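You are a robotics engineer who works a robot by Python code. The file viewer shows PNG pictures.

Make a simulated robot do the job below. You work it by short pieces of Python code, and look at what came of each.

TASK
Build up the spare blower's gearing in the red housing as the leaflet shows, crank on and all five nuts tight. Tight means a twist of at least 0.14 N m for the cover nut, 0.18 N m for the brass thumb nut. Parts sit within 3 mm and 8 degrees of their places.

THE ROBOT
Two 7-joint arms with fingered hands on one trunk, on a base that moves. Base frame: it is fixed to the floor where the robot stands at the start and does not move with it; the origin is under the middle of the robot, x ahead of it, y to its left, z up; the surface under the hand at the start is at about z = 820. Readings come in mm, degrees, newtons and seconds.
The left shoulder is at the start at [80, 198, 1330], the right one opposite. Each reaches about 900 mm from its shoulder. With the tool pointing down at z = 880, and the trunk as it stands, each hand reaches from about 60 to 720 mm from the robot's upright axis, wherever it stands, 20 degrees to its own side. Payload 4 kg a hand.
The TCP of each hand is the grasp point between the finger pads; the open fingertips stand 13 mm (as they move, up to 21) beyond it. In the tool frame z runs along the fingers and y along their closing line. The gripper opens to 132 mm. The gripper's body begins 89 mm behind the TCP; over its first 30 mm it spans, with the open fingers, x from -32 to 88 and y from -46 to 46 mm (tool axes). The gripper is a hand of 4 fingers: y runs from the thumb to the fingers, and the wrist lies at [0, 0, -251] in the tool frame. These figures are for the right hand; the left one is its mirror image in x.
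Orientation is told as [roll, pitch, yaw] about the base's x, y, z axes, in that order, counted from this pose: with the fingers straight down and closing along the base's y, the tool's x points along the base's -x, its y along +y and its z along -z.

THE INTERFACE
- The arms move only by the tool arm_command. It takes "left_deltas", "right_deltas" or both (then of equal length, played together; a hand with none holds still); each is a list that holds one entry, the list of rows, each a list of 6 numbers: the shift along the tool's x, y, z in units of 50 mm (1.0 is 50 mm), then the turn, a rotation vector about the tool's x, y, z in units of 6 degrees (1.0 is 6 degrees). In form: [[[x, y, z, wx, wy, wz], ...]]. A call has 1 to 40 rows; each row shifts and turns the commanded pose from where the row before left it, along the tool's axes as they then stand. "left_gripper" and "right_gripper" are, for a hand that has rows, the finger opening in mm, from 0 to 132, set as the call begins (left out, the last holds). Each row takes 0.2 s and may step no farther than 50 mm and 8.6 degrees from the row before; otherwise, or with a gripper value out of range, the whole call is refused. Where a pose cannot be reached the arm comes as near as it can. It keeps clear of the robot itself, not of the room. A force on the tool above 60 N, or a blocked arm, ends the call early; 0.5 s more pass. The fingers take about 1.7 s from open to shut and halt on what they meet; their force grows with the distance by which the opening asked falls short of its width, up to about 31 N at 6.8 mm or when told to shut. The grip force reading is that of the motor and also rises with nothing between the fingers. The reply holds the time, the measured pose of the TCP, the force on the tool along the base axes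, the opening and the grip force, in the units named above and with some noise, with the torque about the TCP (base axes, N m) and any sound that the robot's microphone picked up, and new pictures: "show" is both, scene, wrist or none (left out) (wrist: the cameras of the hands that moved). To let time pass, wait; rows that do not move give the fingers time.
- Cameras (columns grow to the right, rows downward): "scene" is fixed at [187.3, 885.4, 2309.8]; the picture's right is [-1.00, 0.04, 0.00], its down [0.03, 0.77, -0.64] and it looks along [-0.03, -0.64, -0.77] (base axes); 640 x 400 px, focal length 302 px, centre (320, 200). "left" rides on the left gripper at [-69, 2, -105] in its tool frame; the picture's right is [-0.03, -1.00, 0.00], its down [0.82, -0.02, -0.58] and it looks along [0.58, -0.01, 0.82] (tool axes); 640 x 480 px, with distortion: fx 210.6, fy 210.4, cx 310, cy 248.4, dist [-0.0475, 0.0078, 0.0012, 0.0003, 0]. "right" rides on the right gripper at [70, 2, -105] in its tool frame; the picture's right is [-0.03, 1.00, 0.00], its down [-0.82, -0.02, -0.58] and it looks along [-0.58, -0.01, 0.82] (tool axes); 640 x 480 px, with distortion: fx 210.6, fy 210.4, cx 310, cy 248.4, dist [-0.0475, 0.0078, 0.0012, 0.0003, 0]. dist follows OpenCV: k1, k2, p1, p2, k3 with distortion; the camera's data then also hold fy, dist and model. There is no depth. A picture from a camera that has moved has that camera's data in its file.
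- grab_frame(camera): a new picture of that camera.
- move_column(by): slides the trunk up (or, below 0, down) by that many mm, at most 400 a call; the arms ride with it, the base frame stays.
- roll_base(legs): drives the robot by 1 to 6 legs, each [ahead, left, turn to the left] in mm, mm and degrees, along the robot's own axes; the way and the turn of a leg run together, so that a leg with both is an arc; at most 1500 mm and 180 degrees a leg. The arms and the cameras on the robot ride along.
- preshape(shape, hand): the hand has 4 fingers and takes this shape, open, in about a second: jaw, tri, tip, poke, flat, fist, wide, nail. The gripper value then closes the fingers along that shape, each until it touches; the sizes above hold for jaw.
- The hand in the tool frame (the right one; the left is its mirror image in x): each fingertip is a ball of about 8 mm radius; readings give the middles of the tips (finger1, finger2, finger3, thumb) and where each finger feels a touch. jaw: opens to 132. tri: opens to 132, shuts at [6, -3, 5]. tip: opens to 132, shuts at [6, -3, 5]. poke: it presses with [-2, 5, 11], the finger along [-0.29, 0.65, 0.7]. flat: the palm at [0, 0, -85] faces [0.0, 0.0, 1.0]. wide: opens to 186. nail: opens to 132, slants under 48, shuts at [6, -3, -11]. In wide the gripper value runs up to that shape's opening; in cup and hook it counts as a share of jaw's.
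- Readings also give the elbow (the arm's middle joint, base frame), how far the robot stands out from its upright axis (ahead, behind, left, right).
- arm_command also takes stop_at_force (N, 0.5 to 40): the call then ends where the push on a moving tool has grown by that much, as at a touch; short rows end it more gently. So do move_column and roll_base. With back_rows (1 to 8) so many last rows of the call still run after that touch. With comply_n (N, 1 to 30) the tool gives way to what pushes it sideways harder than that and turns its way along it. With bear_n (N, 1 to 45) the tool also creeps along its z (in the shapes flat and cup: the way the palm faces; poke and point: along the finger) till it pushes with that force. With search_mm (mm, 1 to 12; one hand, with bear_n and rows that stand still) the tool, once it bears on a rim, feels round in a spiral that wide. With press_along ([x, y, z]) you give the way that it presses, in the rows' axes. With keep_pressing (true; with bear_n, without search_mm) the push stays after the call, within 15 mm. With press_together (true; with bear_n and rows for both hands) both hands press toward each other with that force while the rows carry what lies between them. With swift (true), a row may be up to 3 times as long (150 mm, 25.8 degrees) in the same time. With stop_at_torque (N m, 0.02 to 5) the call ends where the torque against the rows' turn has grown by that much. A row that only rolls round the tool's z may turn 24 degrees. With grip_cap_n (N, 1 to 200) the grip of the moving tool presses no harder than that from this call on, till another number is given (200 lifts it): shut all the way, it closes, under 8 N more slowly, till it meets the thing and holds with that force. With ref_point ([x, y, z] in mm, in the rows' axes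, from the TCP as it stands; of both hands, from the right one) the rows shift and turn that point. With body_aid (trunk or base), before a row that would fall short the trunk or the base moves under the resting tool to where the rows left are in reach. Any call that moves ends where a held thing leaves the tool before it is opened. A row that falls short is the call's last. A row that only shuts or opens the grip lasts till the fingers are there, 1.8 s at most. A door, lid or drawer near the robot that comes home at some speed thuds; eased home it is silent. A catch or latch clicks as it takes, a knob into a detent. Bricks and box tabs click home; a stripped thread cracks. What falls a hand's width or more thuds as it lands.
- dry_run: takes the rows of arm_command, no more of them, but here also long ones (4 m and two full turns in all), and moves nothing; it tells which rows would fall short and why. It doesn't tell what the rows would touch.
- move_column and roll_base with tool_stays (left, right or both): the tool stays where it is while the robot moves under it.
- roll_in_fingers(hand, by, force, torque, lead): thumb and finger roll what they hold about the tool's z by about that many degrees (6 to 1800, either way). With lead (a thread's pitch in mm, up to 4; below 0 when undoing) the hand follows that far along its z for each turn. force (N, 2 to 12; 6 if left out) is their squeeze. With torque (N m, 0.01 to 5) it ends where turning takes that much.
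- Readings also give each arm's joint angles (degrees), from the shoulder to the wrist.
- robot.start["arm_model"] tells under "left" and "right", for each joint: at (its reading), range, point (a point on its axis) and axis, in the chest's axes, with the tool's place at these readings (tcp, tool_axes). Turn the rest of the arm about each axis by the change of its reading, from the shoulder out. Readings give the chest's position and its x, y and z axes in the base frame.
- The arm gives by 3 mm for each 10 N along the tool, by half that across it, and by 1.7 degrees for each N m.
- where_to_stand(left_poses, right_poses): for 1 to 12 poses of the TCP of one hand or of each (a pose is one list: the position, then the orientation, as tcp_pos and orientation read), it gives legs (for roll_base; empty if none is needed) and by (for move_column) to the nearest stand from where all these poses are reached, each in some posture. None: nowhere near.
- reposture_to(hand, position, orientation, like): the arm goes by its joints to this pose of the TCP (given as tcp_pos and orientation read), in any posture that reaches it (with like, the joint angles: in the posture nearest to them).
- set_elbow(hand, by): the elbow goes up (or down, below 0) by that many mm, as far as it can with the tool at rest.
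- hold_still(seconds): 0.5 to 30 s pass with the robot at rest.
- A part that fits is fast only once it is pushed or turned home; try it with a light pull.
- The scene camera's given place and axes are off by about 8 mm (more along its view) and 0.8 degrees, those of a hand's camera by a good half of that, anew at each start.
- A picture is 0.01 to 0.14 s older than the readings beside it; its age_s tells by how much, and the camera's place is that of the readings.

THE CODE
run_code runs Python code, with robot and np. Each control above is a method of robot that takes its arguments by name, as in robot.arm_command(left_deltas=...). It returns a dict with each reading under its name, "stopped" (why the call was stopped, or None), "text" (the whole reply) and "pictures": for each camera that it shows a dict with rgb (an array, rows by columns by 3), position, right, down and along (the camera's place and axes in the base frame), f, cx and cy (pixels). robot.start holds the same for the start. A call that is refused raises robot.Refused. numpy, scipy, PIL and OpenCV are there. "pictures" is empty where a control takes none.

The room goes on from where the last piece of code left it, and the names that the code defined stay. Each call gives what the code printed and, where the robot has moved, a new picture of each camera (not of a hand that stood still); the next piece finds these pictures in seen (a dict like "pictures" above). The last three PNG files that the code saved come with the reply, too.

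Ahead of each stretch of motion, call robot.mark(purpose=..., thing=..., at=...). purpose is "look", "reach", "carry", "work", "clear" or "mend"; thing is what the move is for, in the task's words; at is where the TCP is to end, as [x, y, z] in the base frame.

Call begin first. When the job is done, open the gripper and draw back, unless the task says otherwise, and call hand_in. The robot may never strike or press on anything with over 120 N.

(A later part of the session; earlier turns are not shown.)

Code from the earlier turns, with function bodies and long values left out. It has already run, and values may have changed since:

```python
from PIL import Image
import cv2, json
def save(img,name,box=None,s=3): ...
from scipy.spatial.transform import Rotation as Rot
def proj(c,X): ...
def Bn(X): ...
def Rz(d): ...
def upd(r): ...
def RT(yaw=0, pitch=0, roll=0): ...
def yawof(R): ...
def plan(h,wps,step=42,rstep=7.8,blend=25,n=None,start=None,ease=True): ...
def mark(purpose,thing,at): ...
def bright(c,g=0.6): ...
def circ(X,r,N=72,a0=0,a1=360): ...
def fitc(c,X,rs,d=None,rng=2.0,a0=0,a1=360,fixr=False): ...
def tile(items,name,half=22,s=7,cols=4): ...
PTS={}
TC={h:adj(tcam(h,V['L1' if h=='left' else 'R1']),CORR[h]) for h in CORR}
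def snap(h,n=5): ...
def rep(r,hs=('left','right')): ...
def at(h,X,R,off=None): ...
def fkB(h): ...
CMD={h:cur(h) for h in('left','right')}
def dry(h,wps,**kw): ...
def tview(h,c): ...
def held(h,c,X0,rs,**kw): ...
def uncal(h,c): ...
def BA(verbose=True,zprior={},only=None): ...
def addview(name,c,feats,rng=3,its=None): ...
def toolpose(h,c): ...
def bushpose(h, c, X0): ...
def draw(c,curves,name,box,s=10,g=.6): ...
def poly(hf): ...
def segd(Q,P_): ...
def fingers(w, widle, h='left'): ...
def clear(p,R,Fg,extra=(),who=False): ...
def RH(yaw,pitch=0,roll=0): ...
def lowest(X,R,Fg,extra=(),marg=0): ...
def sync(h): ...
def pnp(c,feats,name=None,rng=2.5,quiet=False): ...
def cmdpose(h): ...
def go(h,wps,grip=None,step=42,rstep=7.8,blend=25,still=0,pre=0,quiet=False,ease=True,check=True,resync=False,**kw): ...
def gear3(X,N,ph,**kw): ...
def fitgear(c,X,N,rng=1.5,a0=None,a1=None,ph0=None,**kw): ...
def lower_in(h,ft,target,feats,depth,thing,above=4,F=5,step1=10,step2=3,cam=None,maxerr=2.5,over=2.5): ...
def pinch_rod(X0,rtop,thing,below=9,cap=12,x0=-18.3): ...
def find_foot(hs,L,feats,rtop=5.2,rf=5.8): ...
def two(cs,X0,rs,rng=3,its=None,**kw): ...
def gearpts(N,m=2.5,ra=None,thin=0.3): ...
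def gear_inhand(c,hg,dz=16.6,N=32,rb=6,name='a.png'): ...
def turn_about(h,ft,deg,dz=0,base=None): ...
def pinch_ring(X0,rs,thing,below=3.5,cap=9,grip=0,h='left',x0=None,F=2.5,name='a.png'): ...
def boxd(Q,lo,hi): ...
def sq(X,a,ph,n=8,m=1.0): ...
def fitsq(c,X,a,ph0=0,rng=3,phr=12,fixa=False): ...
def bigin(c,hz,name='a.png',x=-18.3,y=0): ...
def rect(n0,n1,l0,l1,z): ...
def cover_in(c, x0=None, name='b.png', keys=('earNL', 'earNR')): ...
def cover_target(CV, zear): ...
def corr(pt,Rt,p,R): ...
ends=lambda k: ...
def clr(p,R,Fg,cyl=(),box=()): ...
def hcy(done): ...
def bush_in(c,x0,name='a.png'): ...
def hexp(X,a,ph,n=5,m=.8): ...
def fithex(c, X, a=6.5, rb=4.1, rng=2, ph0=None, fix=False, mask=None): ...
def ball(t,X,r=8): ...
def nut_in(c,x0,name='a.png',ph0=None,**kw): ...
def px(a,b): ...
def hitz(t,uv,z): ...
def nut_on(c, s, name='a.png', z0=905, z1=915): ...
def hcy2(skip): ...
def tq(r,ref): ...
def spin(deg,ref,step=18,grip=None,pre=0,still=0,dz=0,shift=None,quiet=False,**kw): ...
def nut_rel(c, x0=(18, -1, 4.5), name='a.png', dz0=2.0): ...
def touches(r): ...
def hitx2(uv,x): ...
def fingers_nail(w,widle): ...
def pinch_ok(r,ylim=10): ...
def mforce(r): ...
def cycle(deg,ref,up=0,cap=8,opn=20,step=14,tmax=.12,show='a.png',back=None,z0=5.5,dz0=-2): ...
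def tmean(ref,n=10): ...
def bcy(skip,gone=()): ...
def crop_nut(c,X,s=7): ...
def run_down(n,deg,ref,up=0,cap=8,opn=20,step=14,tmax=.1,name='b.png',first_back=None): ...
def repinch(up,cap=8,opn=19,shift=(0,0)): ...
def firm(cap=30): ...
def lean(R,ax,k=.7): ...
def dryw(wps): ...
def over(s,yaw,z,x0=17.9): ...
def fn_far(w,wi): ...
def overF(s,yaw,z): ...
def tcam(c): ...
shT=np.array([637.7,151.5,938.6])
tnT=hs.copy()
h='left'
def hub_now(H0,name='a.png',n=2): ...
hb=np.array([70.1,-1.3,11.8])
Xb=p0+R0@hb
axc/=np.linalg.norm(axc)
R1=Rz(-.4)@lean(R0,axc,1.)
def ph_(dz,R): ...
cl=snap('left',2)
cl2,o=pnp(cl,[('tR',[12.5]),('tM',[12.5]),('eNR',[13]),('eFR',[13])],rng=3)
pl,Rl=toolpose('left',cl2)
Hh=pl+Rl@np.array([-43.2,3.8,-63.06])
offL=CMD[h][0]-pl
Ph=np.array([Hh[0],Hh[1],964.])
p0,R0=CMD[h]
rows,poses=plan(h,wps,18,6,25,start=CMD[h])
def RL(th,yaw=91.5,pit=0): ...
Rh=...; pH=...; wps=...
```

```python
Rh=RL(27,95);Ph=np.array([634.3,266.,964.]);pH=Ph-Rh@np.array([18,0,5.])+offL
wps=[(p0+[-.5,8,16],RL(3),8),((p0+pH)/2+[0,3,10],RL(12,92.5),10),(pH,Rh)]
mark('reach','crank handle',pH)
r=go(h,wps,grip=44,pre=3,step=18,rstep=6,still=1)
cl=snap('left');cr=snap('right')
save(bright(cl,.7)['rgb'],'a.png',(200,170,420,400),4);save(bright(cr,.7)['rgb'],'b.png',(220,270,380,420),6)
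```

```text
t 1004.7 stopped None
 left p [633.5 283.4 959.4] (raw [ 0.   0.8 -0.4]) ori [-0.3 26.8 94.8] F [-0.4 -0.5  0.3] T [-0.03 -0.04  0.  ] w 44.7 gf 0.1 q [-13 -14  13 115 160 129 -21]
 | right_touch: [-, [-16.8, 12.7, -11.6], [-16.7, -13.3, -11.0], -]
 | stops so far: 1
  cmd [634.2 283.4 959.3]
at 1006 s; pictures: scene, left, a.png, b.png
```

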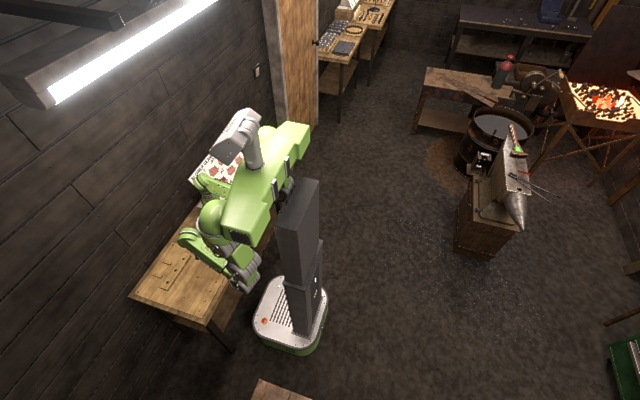

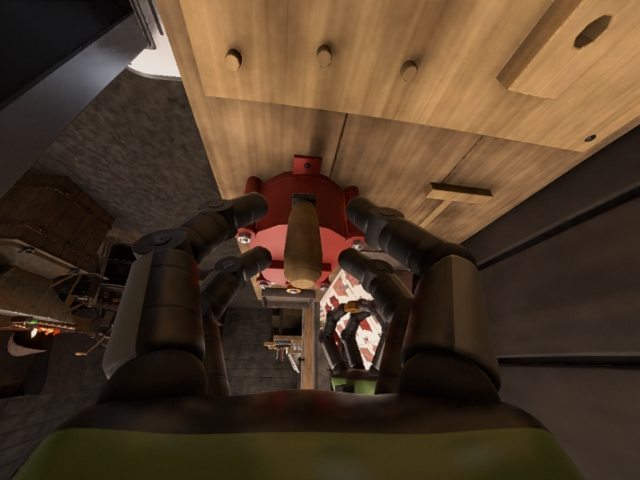

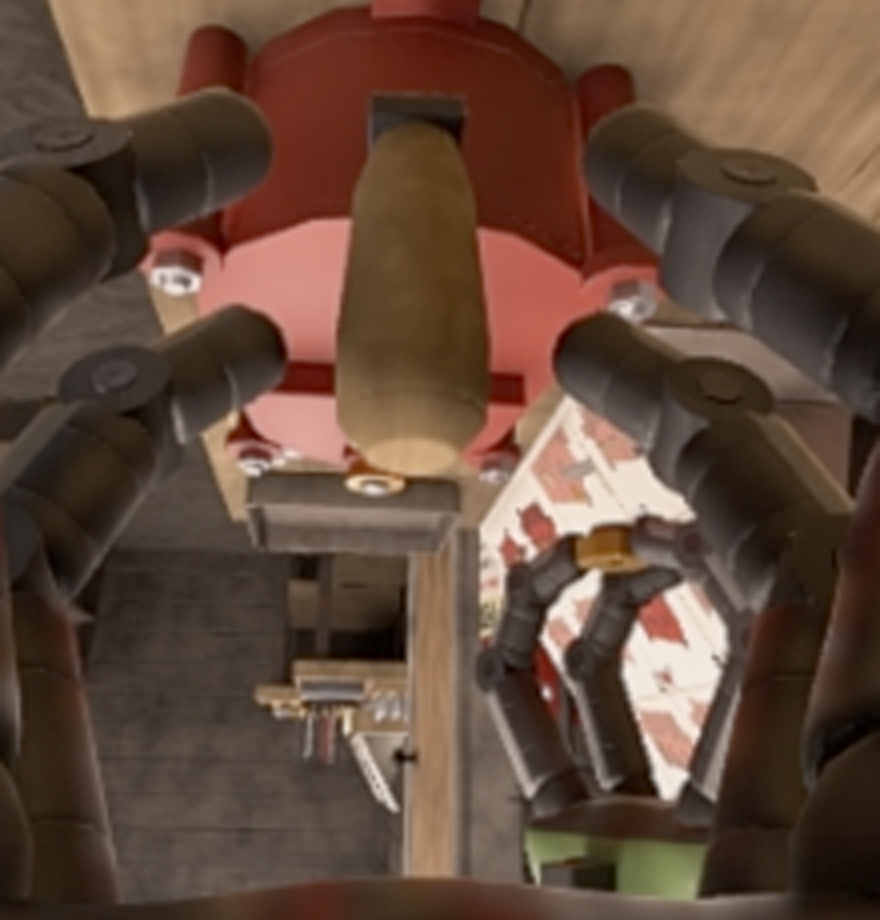

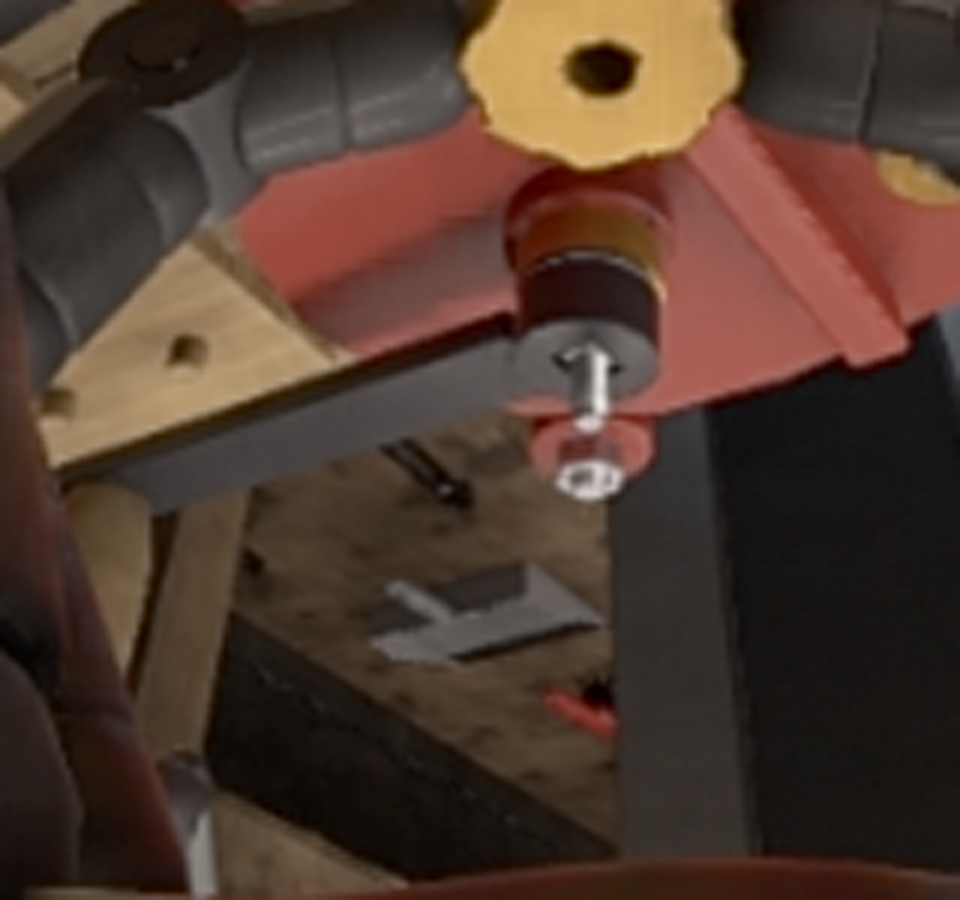

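```python
mark('work','crank handle',pH)
r=go(h,[],grip=27,still=3,grip_cap_n=5)
cl=snap('left',8);save(bright(cl,.8)['rgb'],'a.png',(330,290,375,325),20)
pr,Rr=toolpose('right',snap('right',3));Xn=pr+Rr@tnT;print(Xn,proj(cl,Xn),np.linalg.norm(Xn-cl['position']))
u=proj(cl,Xn)[0].astype(int);draw(cl,[circ(Xn,13),circ(Xn-[0,0,8.6],13),circ(Xn-[0,0,13.3],7)],'b.png',(u[0]-22,u[1]-20,u[0]+22,u[1]+14),20,.8)
```

```text
t 1007.7 stopped None
 left p [633.2 283.7 959.9] (raw [ 0.4  0.2 -0.5]) ori [-0.3 26.8 94.8] F [0.5 0.5 0.3] T [0.01 0.03 0.01] w 26.8 gf 0.1 q [-13 -14  13 115 159 130 -21]
 | left_mean force: [0.09, -0.02, 0.0]
 | right_mean force: [-0.19, -0.29, -0.31]
 | right_touch: [-, [-16.6, 12.4, -10.8], [-16.5, -12.5, -11.6], -]
 | stops so far: 1
  cmd [634.2 283.4 959.3]
[718.6  102.25 960.01] [[353.2  308.85]] 311.5194950388723
at 1009 s; pictures: scene, left, a.png, b.png
```

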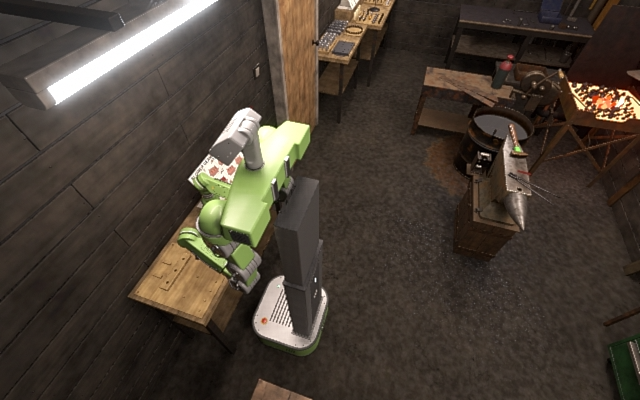

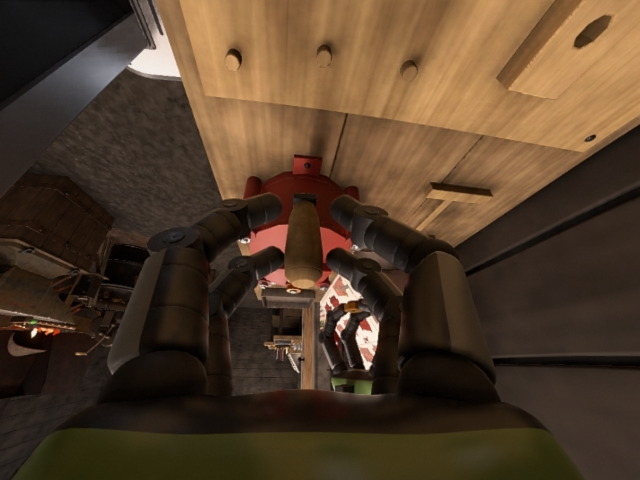

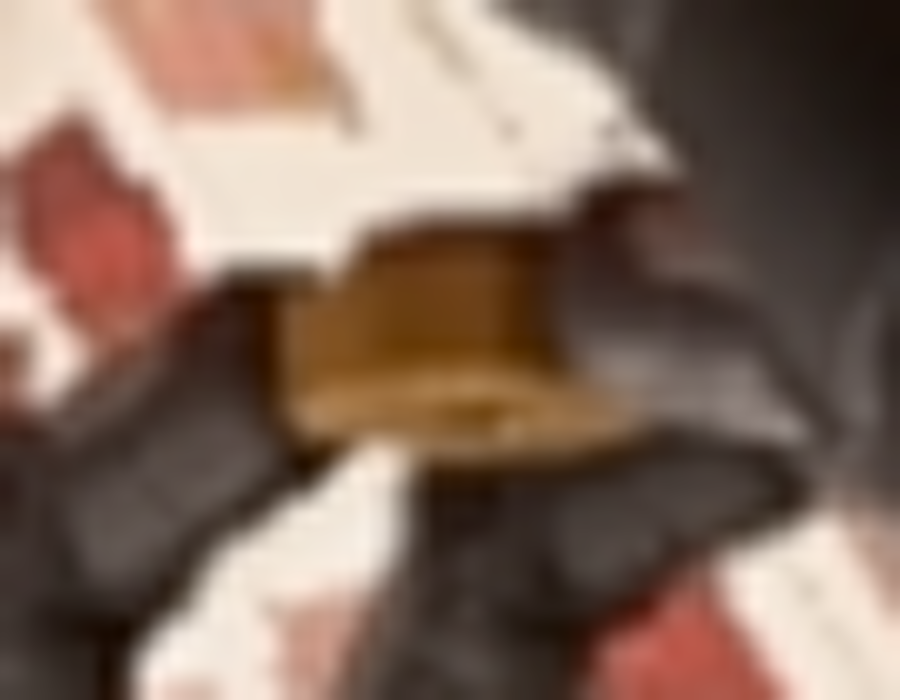

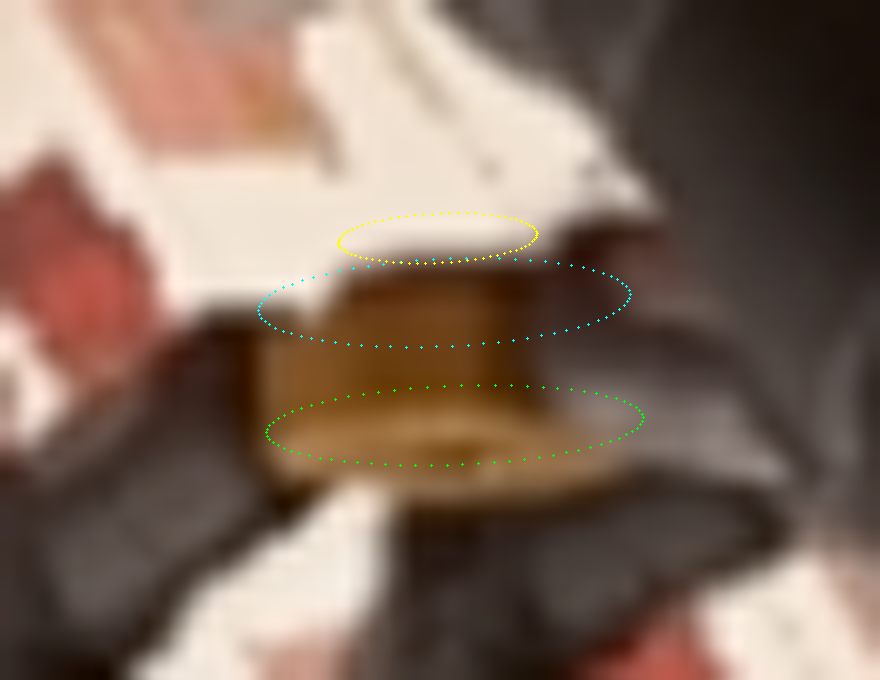

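```python
h='right'
fT=np.array([-18.07,.24,-1.0])
Rt=RT(198);pT=at(h,shT+[0,0,11],Rt,fT)
wps=[(np.array([690,132,953.]),RT(175),15),(pT,Rt)]
dry(h,wps)
def overT(yaw,z): return (at(h,(shT[0],shT[1],z),RT(yaw),(-18,.2,0)),RT(yaw))
dry(h,wps+[overT(198,934)]+[overT(y,934)+(2,) for y in range(173,-28,-25)],rstep=8.5) if 0 else dryw(wps+[overT(198,934)]+[overT(y,934) for y in range(173,-28,-25)])
mark('carry','brass thumb nut',pT)
r=go(h,wps,step=25,still=1)
c=snap(h);hs,rr,it=held(h,c,tnT,[3.3],rng=2);print(hs)
save(bright(c,.7)['rgb'],'a.png',(240,210,400,340),6)
```

```text
8 rows: every row is in reach
12 every row is in reach
t 1013.6 stopped None
 right p [659.1 156.8 949.7] (raw [-2.7 -1.1 -2.4]) ori [   0.3    0.1 -162.7] F [-0.5 -0.5 -0.5] T [-0.02 -0.01 -0.02] w 7.7 gf 6.7 q [ -16  -28   52   84  127  138 -143]
 | right_touch: [-, [-17.0, 13.2, -10.8], [-16.4, -12.9, -11.4], -]
 | stops so far: 1
  cmd [654.8 157.3 948.6]
[-17.66   0.13 -14.2 ]
at 1014 s; pictures: scene, right, a.png
```

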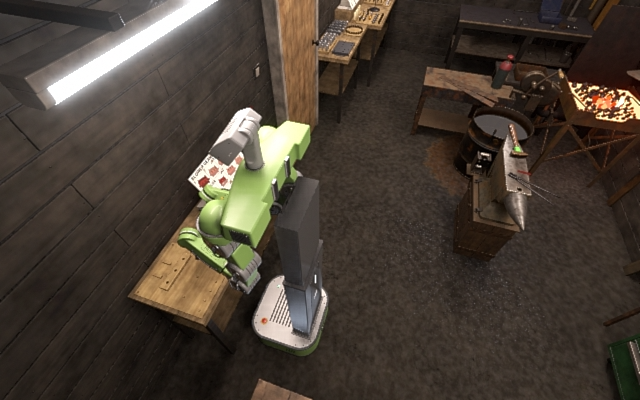

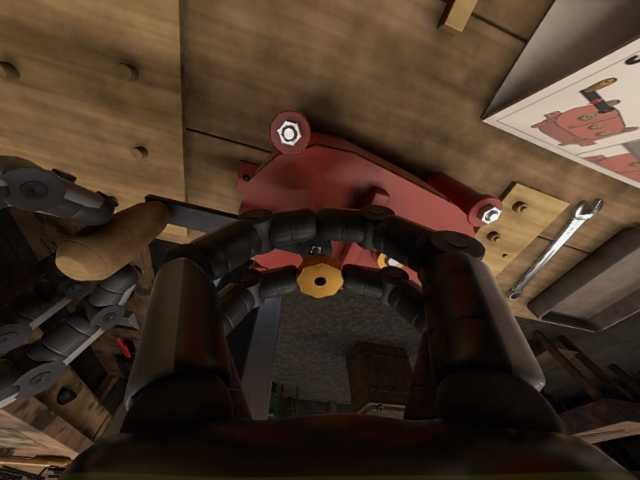

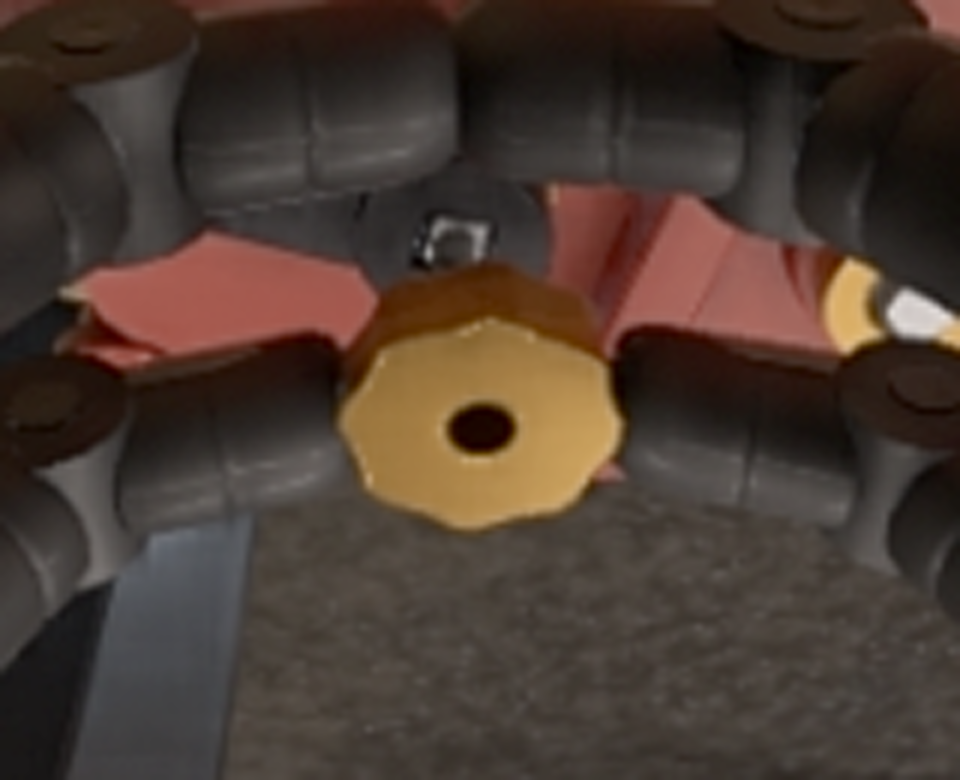

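```python
PTS['nFL']=np.append(PTS['studFL'][:2],910.6)
FT=[('eFL',[13],dict(a0=-90,a1=130)),('nFL',[3.1]),('eFR',[13],dict(a0=200,a1=380)),('nFR',[3.1])]
c2,o=pnp(c,FT,name='c.png',rng=3);p,R=toolpose(h,c2);fT=np.array([-17.8,.15,-1.0]);print(p,p+R@fT,shT)
u=proj(c2,shT)[0].astype(int);hb_=np.array([637.7,151.5,928.3])
draw(c2,[circ(hb_,11.7),sq(hb_,4,2)[0],circ(shT,3,16),circ(PTS['tM'],12.5)],'a.png',(u[0]-30,u[1]-30,u[0]+85,u[1]+40),8,.5)
```

```text
pnp shift [-0.99 -0.72 -0.85] rot [-0.01 -0.01 -0.  ] {'eFL': [-0.1, -0.7], 'nFL': [0.3, 1.9], 'eFR': [0.0, -0.8], 'nFR': [-0.1, 0.6]}
[657.69 156.48 948.23] [640.71 151.12 949.17] [637.7 151.5 938.6]
at 1014 s; pictures: c.png, a.png
```

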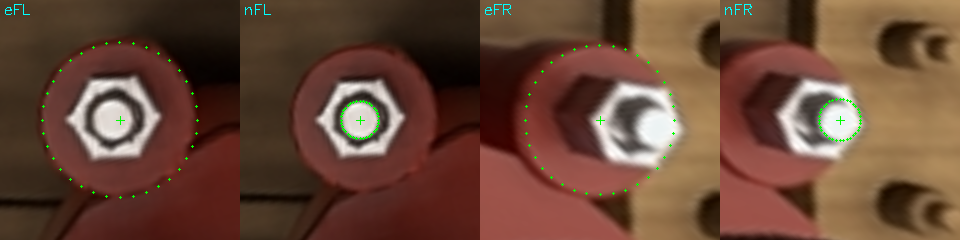

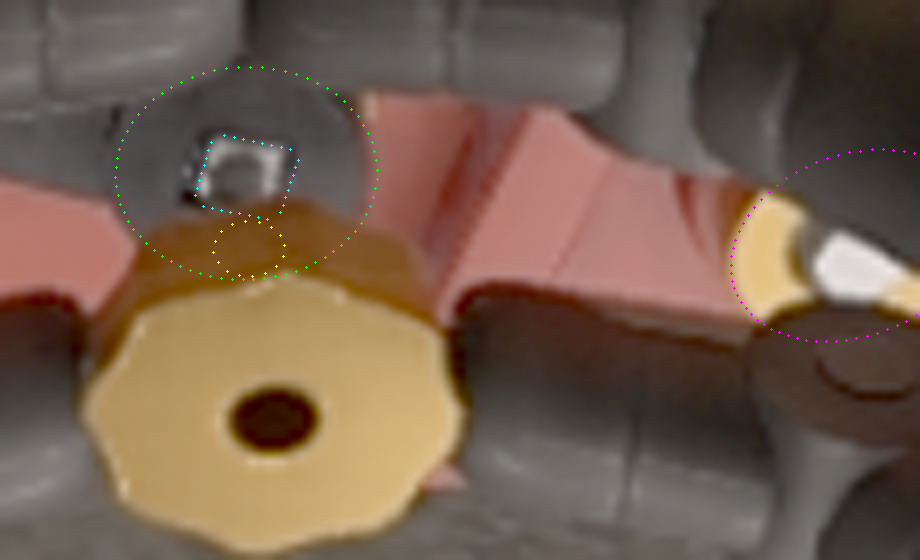

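```python
FT=[('nFL',[3.1]),('nFR',[3.1]),('eFL',[12.7],dict(a0=-90,a1=130))]
c2,o=pnp(c,FT[:2],rng=3);p,R=toolpose(h,c2)
Xs,ph,a=fitsq(c2,hb_,4.0,ph0=2,rng=2,phr=4,fixa=True);print('square',Xs,ph,'foot',p+R@fT)
Xs2,rs2=fitc(c2,Xs,[2.7],rng=1,a0=-60,a1=100,fixr=True);print(Xs2)
tile([(bright(c2,.5),Xs,[3,4,11.7],'sq')],'a.png',half=16,s=20,cols=1)
```

```text
pnp shift [-1.64 -0.99 -0.83] rot [-0.04  0.03 -0.06] {'nFL': [0.1, 0.4], 'nFR': [0.0, -0.2]}
square [636.71 152.26 928.3 ] 3.4130344389568537 foot [640.05 150.73 949.24]
[638.08 152.81 928.3 ]
at 1014 s; pictures: a.png
```

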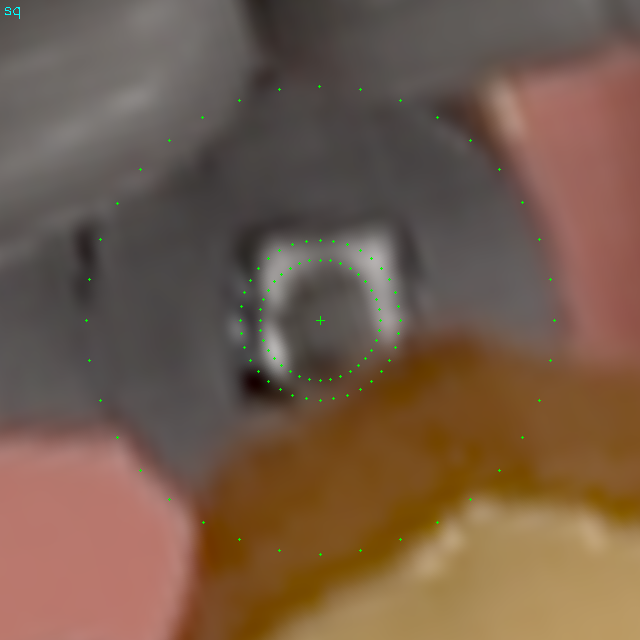

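```python
tgt=np.array([637.35,151.8,938.6])
r,c=lower_in(h,fT,tgt,FT[:2],3.5,'brass thumb nut',above=2.5,F=3,cam=c2,step1=5,step2=1.5,over=1.5)
hs,rr,it=held(h,c,tnT,[3.3],rng=2);print(hs)
save(bright(c,.7)['rgb'],'a.png',(270,235,370,315),9)
```

```text
t 1015.4 stopped None
 right p [656.5 156.4 940.5] (raw [-1.4  1.3 -1.5]) ori [   0.     0.  -162.8] F [-0.4  0.5 -0.2] T [-0.    0.01  0.02] w 7.7 gf 6.9 q [ -17  -28   50   85  129  136 -141]
 | right_touch: [-, [-16.9, 12.8, -10.9], [-17.6, -12.6, -11.6], -]
 | stops so far: 1
  cmd [652.1 158.4 940.5]
pnp shift [-2.46  0.73 -0.39] rot [-0.04 -0.06 -0.  ] {'nFL': [-0.1, 0.1], 'nFR': [-0.1, 0.0]}
foot [637.11 151.74 941.15] err [ 0.24  0.06 -2.55]
t 1017.8 stopped None
 right p [656.6 157.6 933.3] (raw [-3.1 -2.7 -1.1]) ori [   0.1    0.2 -162.9] F [-1.2 -0.6  0.1] T [ 0.03 -0.04 -0.01] w 7.7 gf 7.2 q [ -17  -27   48   85  130  134 -140]
 | right_touch: [-, [-17.2, 12.8, -12.0], [-16.3, -12.4, -11.3], -]
 | stops so far: 1
  cmd [652.4 158.4 932.9]
pnp shift [-2.2  -0.91 -0.84] rot [-0.04  0.02 -0.05] {'nFL': [0.0, 0.4], 'nFR': [0.0, -0.1]}
foot now [637.3  151.29 933.52] depth 5.1
[-17.94   0.15 -14.2 ]
at 1018 s; pictures: scene, right, a.png
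```

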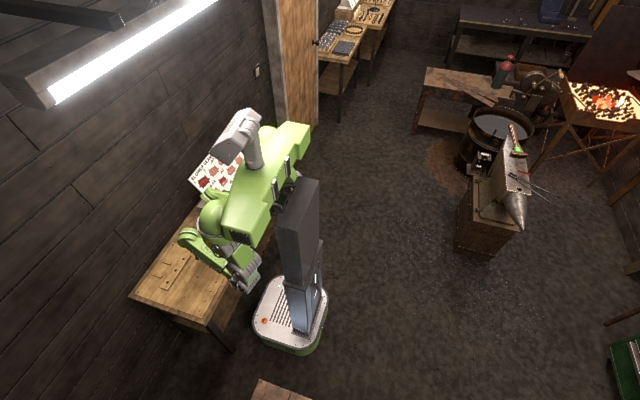

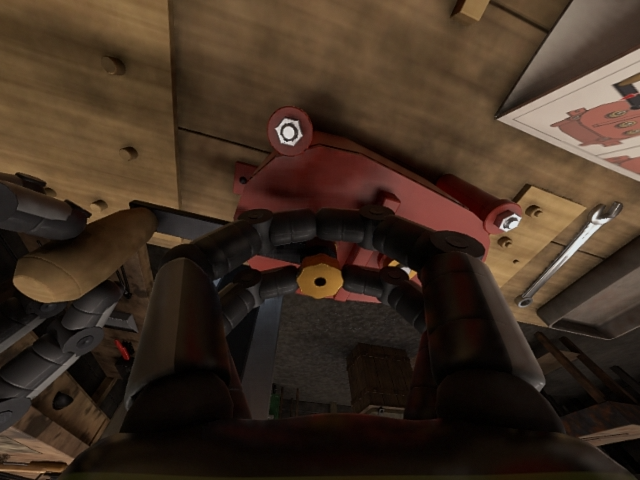

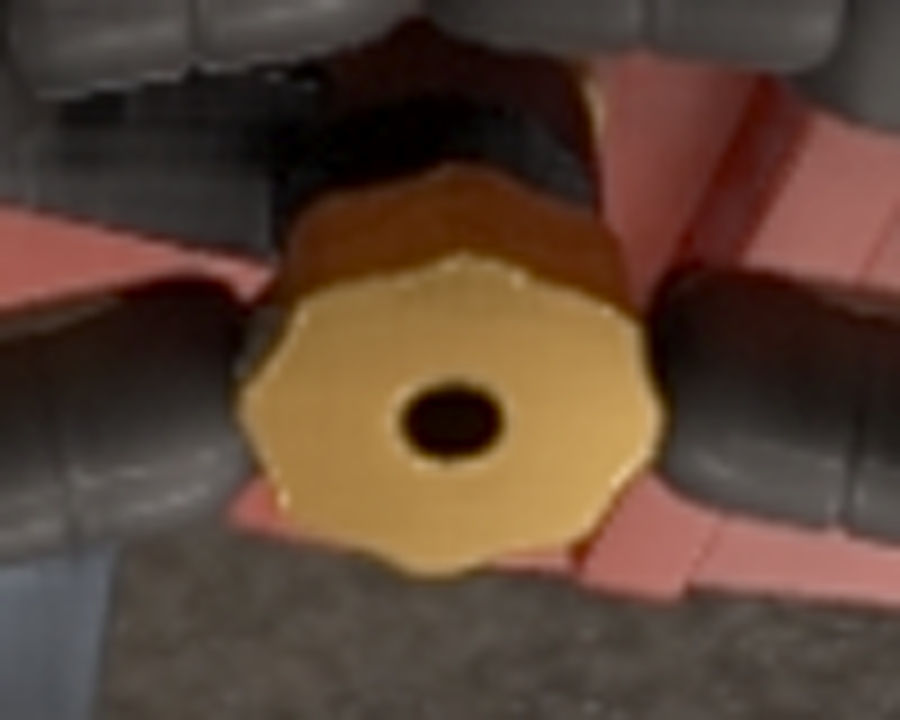

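```python
refB=np.array([-17.9,.15,-10])
mark('work','brass thumb nut',overT(-25,932)[0])
r=spin(222,refB,step=8.4,bear_n=2,stop_at_torque=.13,still=1)
print([l for l in r['text'].split('\n') if 'left_touch' in l or 'left_wrist' in l or 'allow' in l or 'sound' in l])
c=snap(h);hs,rr,it=held(h,c,tnT,[3.3],rng=2);print(hs)
save(bright(c,.7)['rgb'],'a.png',(270,235,370,315),9)
```

```text
t 1024.5 stopped None
 right p [622.  158.2 929.4] (raw [-0.6  0.  -0.9]) ori [ -0.1  -0.4 -24.4] F [ 2.5 -1.6  2.5] T [ 0.02 -0.03  0.  ] w 7.8 gf 7.1 q [-19 -15  16 111 120 147  75]
 | right_touch: [-, [-17.6, 13.4, -10.8], [-17.3, -12.8, -12.8], -]
 | stops so far: 1
  torque on the axis 0.007
['left_wrist_force: [0.8, -0.4, -0.3]', "right joints allow a turn about the tool's z of: [100.0, -260.0]"]
[-19.06   0.28 -14.2 ]
at 1025 s; pictures: scene, right, a.png
```

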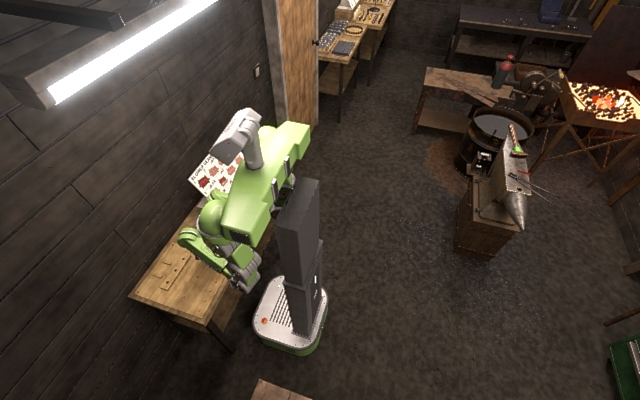

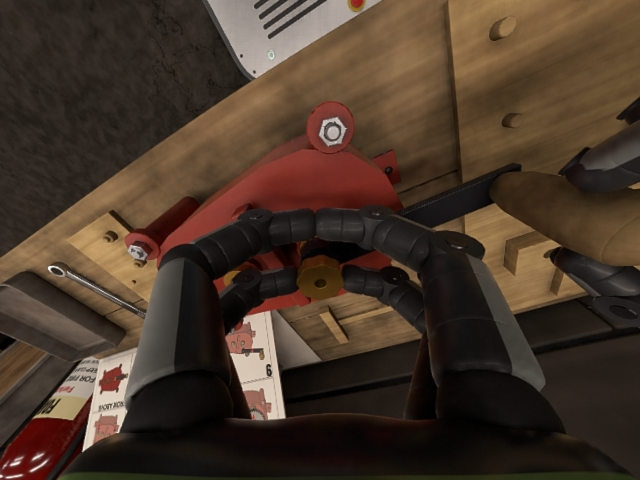

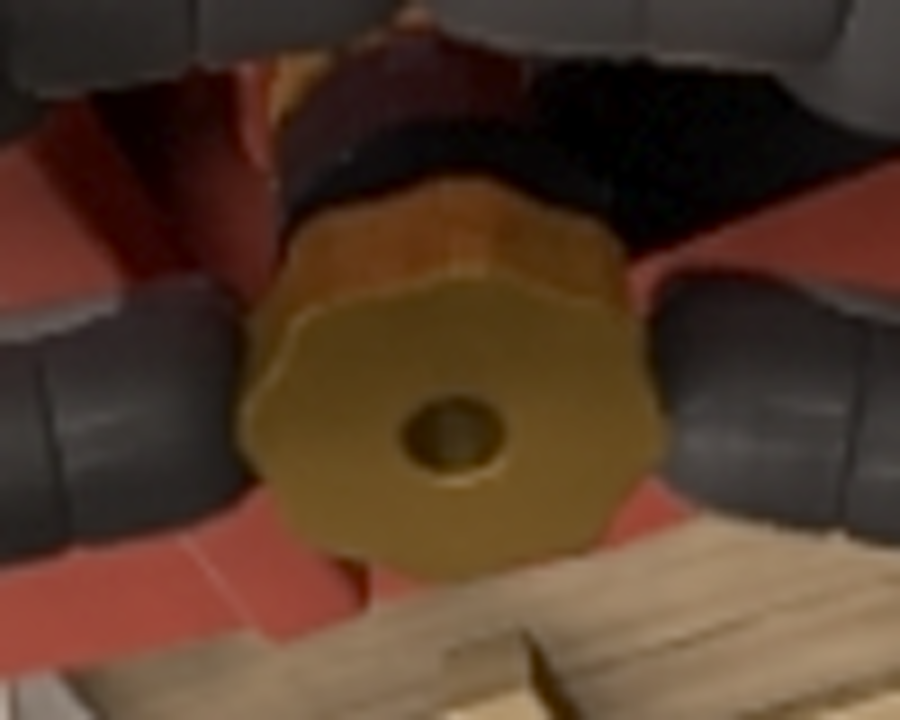

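```python
PTS['nNL']=np.append(PTS['studNL'][:2],910.4);PTS['nNR']=np.append(PTS['studNR'][:2],910.5)
def thumb_z(c,feats):
    c2,o=pnp(c,feats,rng=3,quiet=True);X,rr=fitc(c2,np.array([637.5,151.6,943.5]),[3.3],rng=3);v=X-c2['position'];k=((np.array([637.5,151.6])-c2['position'][:2])@v[:2])/(v[:2]@v[:2]);Y=c2['position']+k*v
    p,R=toolpose(h,c2);print('   nut top',Y.round(2),'in tool',(R.T@(Y-p)).round(1),'TCP z %.1f'%p[2]);return Y
def crop_t(c): 
    u=proj(TC[h],refB)[0].astype(int);return cv2.resize(bright(c,.7)['rgb'][u[1]-40:u[1]+30,u[0]-35:u[0]+35],None,fx=6,fy=6,interpolation=cv2.INTER_CUBIC)
def tstroke(back,fwd,dzb=0,dzf=.5,cap=8,tmax=.12,step=15):
    r=spin(-back,refB,step=20,grip=34,pre=1,swift=True,dz=dzb,quiet=True)
    if r['stopped']: rep(r,(h,));return r,[]
    r=go(h,[],grip=0,still=3,grip_cap_n=cap,quiet=True);print('pinch',touches(r),r[h+'_width'],mforce(r))
    c=snap(h,2);thumb_z(c,FT[:2]);ims=[crop_t(c)]
    if len([q for q in (r.get(h+'_touch') or []) if q])<2: r['stopped']='no pinch';return r,ims
    r=spin(fwd,refB,step=step,stop_at_torque=tmax,swift=True,still=1,dz=dzf,quiet=True)
    print('   end',touches(r),'F',Bn(r[h+'_wrist_force']).round(1),'T',tq(r,refB),'z %.1f yaw %.0f'%(CMD[h][0][2],yawof(CMD[h][1])[2]),r['stopped'],'left',r.get('left_touch'),Bn(r['left_wrist_force']).round(1))
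    ims.append(crop_t(snap(h,2)));return r,ims
r,ims=tstroke(203,203,dzb=-.5)
if not r['stopped']: r,i2=tstroke(225,225);ims+=i2
Image.fromarray(np.hstack(ims)).save('a.png')
```

```text
pinch  [-, [-18.1, 12.8, -11.2], [-18.5, -14.2, -10.6], -] 7.8 [ 0.2  0.  -0.6]
   nut top [637.5  151.88 946.92] in tool [-17.6  -0.3 -19.6] TCP z 927.3
   end  [-, [-18.3, 12.6, -10.7], [-19.4, -14.1, -10.4], -] F [-0.1  1.  -3.2] T -0.007 z 928.1 yaw -25 None left None [-0.1 -0.9  0. ]
pinch  [-, [-18.6, 12.5, -11.0], [-17.3, -12.8, -11.2], -] 7.4 [-0.5  0.2 -1. ]
   nut top [637.5 151.6 945.4] in tool [-17.7   0.2 -17.9] TCP z 927.6
   end  [-, [-17.0, 14.8, -10.5], [-16.6, -13.3, -10.2], -] F [-0.5  0.1 -3. ] T 0.001 z 926.1 yaw -25 None left None [ 0.1  0.8 -0.1]
at 1055 s; pictures: scene, a.png
```

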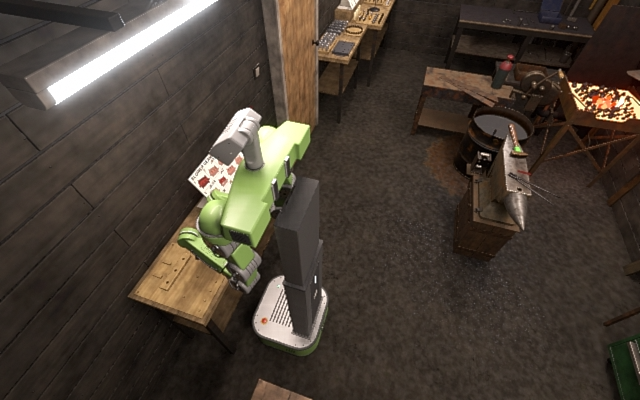

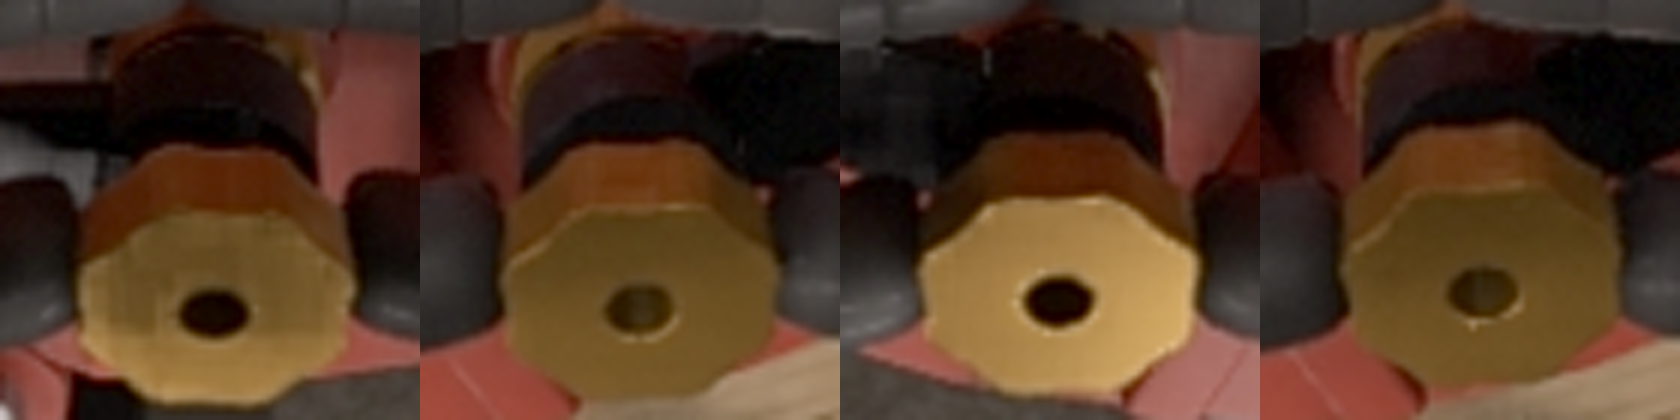

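```python
ims=[]
for i in range(3):
    r,i2=tstroke(225,225,dzb=-1.6 if i==0 else -.8,dzf=.8,cap=9);ims+=i2[-1:]
    if r['stopped']: break
Image.fromarray(np.hstack(ims)).save('a.png')
```

```text
pinch  [-, [-17.6, 12.3, -11.4], [-18.2, -12.9, -12.5], -] 7.9 [ 0.1  0.1 -0.9]
   nut top [637.34 151.97 945.53] in tool [-18.1  -0.3 -17. ] TCP z 928.5
   end  [-, [-18.8, 13.1, -12.6], [-17.6, -12.5, -11.8], -] F [-1.1  0.9 -0.6] T 0.003 z 927.1 yaw -25 None left None [-0.3 -0.  -0.4]
pinch  [-, [-16.9, 13.2, -11.2], [-17.6, -13.7, -10.5], -] 8.1 [-0.3  0.1 -0.7]
   nut top [637.4  151.85 944.24] in tool [-17.9  -0.1 -15.1] TCP z 929.1
   end  [-, [-18.1, 12.6, -11.5], [-18.4, -12.3, -11.8], -] F [-0.3  0.5 -0.6] T 0.034 z 927.5 yaw -25 None left None [-0.6  0.5 -0.3]
pinch  [-, [-19.4, 12.9, -10.9], [-18.3, -13.2, -11.0], -] 8.1 [ 0.   0.  -1.1]
   nut top [637.28 152.14 943.7 ] in tool [-17.9  -0.4 -15.4] TCP z 928.3
   end  [-, [-19.6, 13.4, -11.2], [-18.2, -13.5, -11.8], -] F [-0.4  0.4  1.7] T 0.026 z 927.4 yaw -25 None left None [ 0.6 -0.3 -0.2]
at 1099 s; pictures: scene, a.png
```

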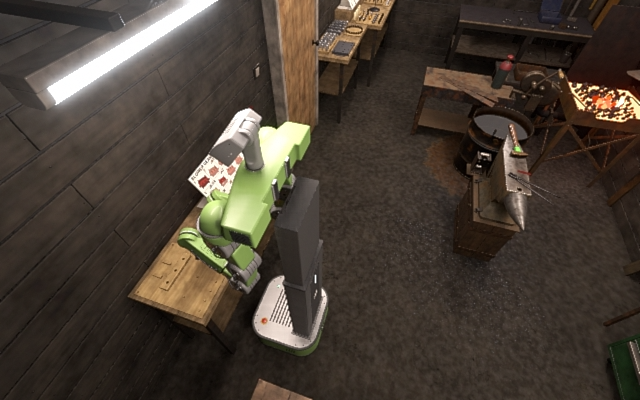

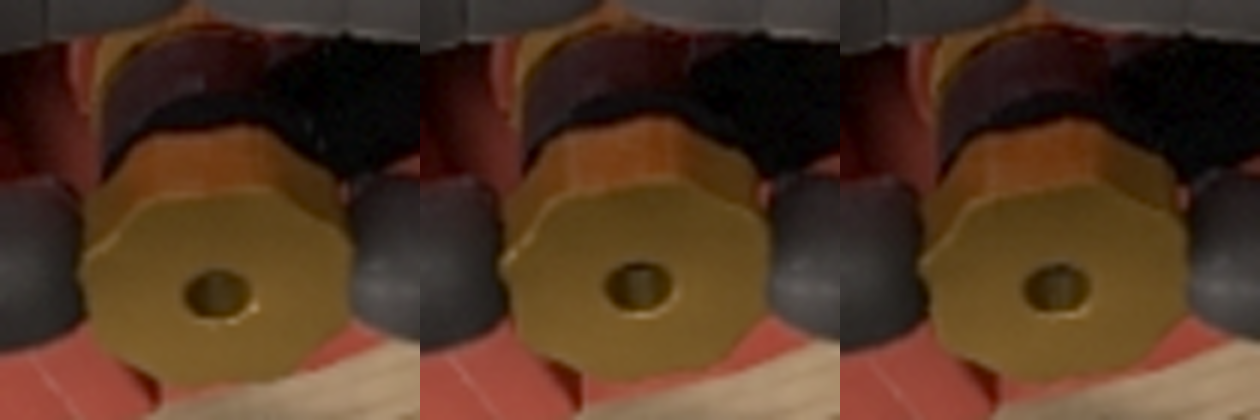

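```python
ims=[]
for i in range(3):
    r,i2=tstroke(225,225,dzb=-.5,dzf=.6,cap=14,step=12,tmax=.13);ims+=i2[-1:]
    if r['stopped']: break
Image.fromarray(np.hstack(ims)).save('a.png')
```

```text
pinch  [-, [-17.1, 13.0, -10.6], [-18.6, -13.7, -11.7], -] 7.2 [ 0.1 -0.3 -1.2]
   nut top [637.33 152.01 943.14] in tool [-18.6  -0.4 -16.3] TCP z 926.9
   end  [-, [-18.5, 12.8, -10.4], [-18.5, -13.4, -12.6], -] F [-0.9  0.4 -1.8] T 0.01 z 926.0 yaw -25 None left None [0.8 0.6 0.6]
pinch  [-, [-17.9, 13.6, -11.7], [-17.1, -13.7, -12.4], -] 7.6 [-0.4 -0.1 -1. ]
   nut top [637.34 152.   942.39] in tool [-17.9  -0.3 -15.3] TCP z 927.1
   end  [-, [-17.0, 12.6, -10.7], [-17.1, -13.7, -11.9], -] F [ 1.6 -0.4 -2.3] T -0.006 z 927.0 yaw -24 None left None [0.3 0.5 0.4]
pinch  [-, [-19.0, 12.4, -11.1], [-17.8, -14.1, -11.8], -] 6.9 [-0.1  0.1 -1.5]
   nut top [637.31 152.06 942.1 ] in tool [-18.1  -0.5 -15. ] TCP z 927.2
   end  [-, [-18.7, 12.4, -12.1], [-17.4, -13.5, -11.9], -] F [-1.5  0.9  0.3] T 0.052 z 925.9 yaw 84 stopped in row 11 (right hand): the torque grew by the amount asked; the commanded pose is now the measured one left [None, None, [19.2, -14.1, 4.7], None] [ 0.9 -0.3 -0.1]
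at 1144 s; pictures: scene, right, a.png
```

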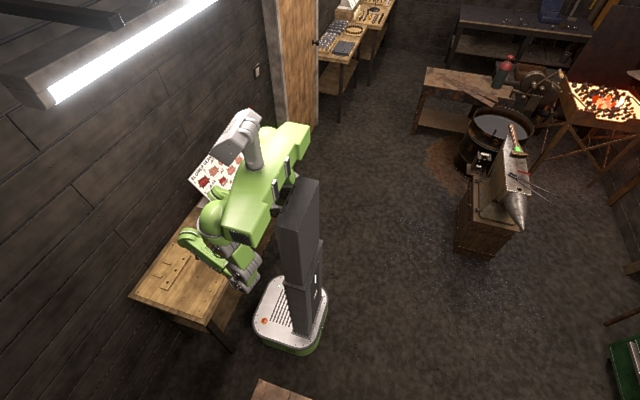

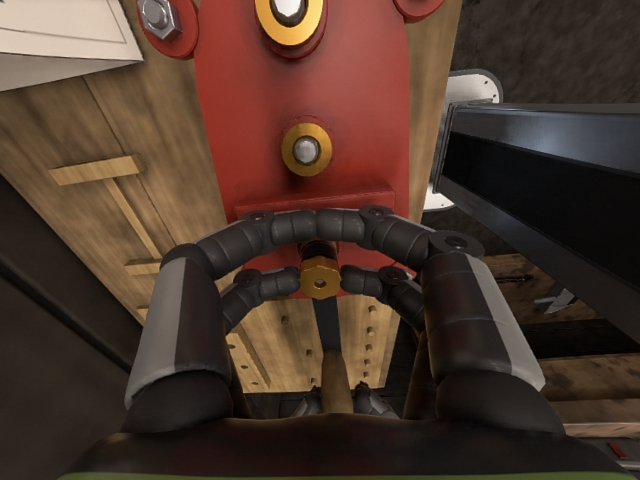

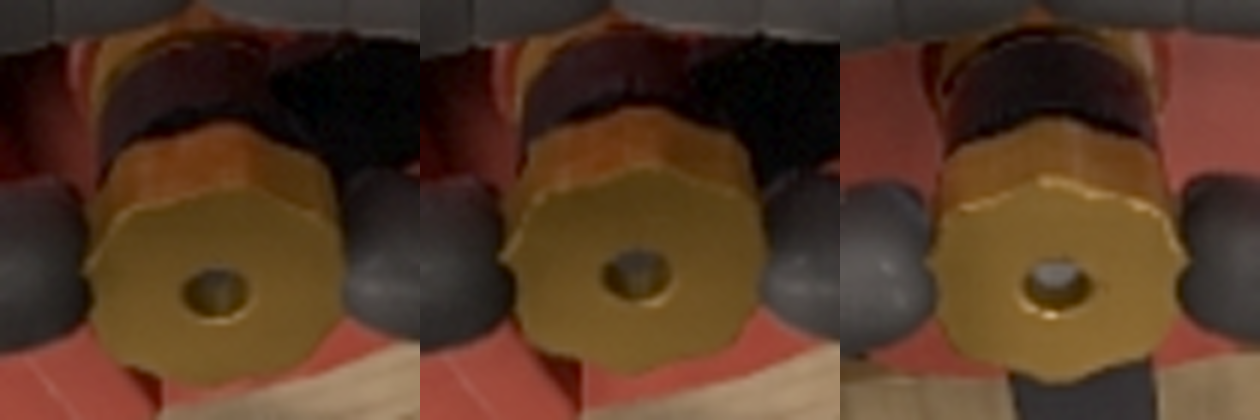

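```python
r=firm(26)
for i in range(8):
    rows=[[0,0,0,0,0,2.5/6]]*3+[[0.]*6]*2
    r=upd(robot.arm_command(right_deltas=[rows],ref_point=[float(x) for x in refB]));T=np.mean([tq(r,refB),tq(upd(robot.hold_still(seconds=.5)),refB)])
    print(i,round(T,3),touches(r),r['right_finger_force'],mforce(r),'left',r.get('left_touch'),Bn(r['left_mean force']).round(1),r['stopped'])
    if T>.24 or r['stopped']: break
sync(h);Image.fromarray(crop_t(snap(h,2))).save('a.png')
```

```text
grip 26.0  [-, [-18.3, 12.8, -11.6], [-17.9, -12.6, -12.1], -] [-1.   0.3 -0.8]
0 0.222  [-, [-18.6, 13.9, -12.3], [-17.8, -13.4, -11.8], -] 26.3 [-2.2  0.3 -1.8] left [None, None, [19.3, -16.1, 5.2], None] [1.5 0.2 0.1] None
1 0.24  [-, [-19.2, 13.1, -12.1], [-17.8, -12.7, -12.1], -] 26.1 [-2.2 -0.2 -0.8] left [None, None, [19.6, -14.6, 5.2], None] [ 2.   0.3 -0.4] None
2 0.263  [-, [-19.4, 13.9, -11.4], [-17.6, -12.9, -11.5], -] 26.4 [-2.2 -0.  -1. ] left [None, None, [18.0, -16.2, 5.0], None] [ 2.4 -0.3 -0.7] None
at 1152 s; pictures: scene, right, a.png
```

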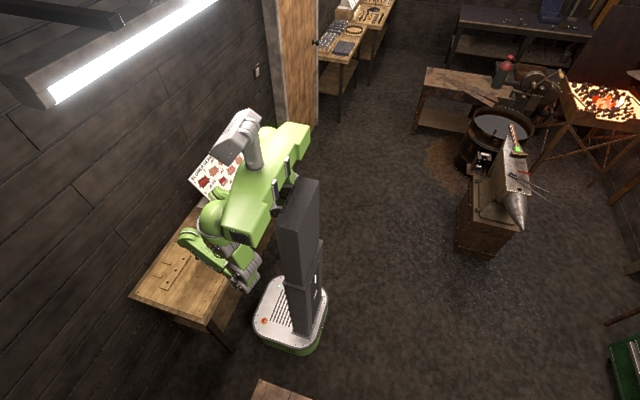

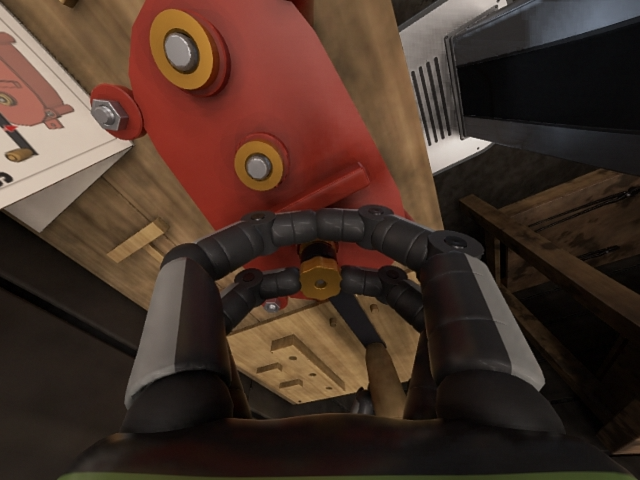

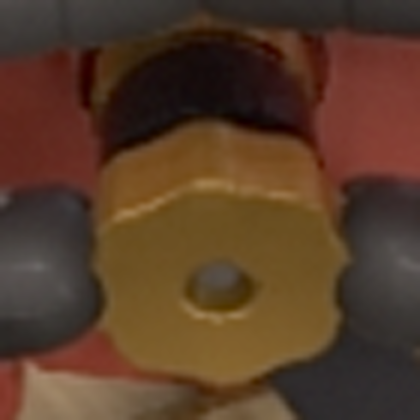

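```python
r=spin(14,refB,step=2.5,stop_at_torque=.14,still=2);print(r.get('left_touch'),Bn(r['left_wrist_force']).round(1))
tmean(refB,4)
Image.fromarray(crop_t(snap(h,2))).save('a.png');print([l for l in r['text'].split('\n') if 'sound' in l or 'hear' in l or 'crack' in l])
```

```text
t 1156.5 stopped None
 right p [626.8 139.4 926.1] (raw [0.6 0.4 0.9]) ori [-0.4 -0.1 48. ] F [ 1.5  2.1 -1.4] T [-0.03  0.02  0.19] w 6.4 gf 26.2 q [-15 -22  28 104 124 142   2]
 | left_mean force: [0.89, -0.15, 0.36]
 | left_touch: [-, -, [21.2, -16.1, 5.5], -]
 | right_mean force: [2.69, 2.24, -1.6]
 | right_touch: [-, [-17.6, 12.3, -12.0], [-16.8, -12.8, -12.1], -]
 | stops so far: 1
  torque on the axis 0.185
[None, None, [21.2, -16.1, 5.5], None] [ 1.  -0.1  0.3]
torque 0.148 +- 0.015 F [ 1.6  3.  -1.9] t 1159.5
[]
at 1160 s; pictures: scene, right, a.png
```

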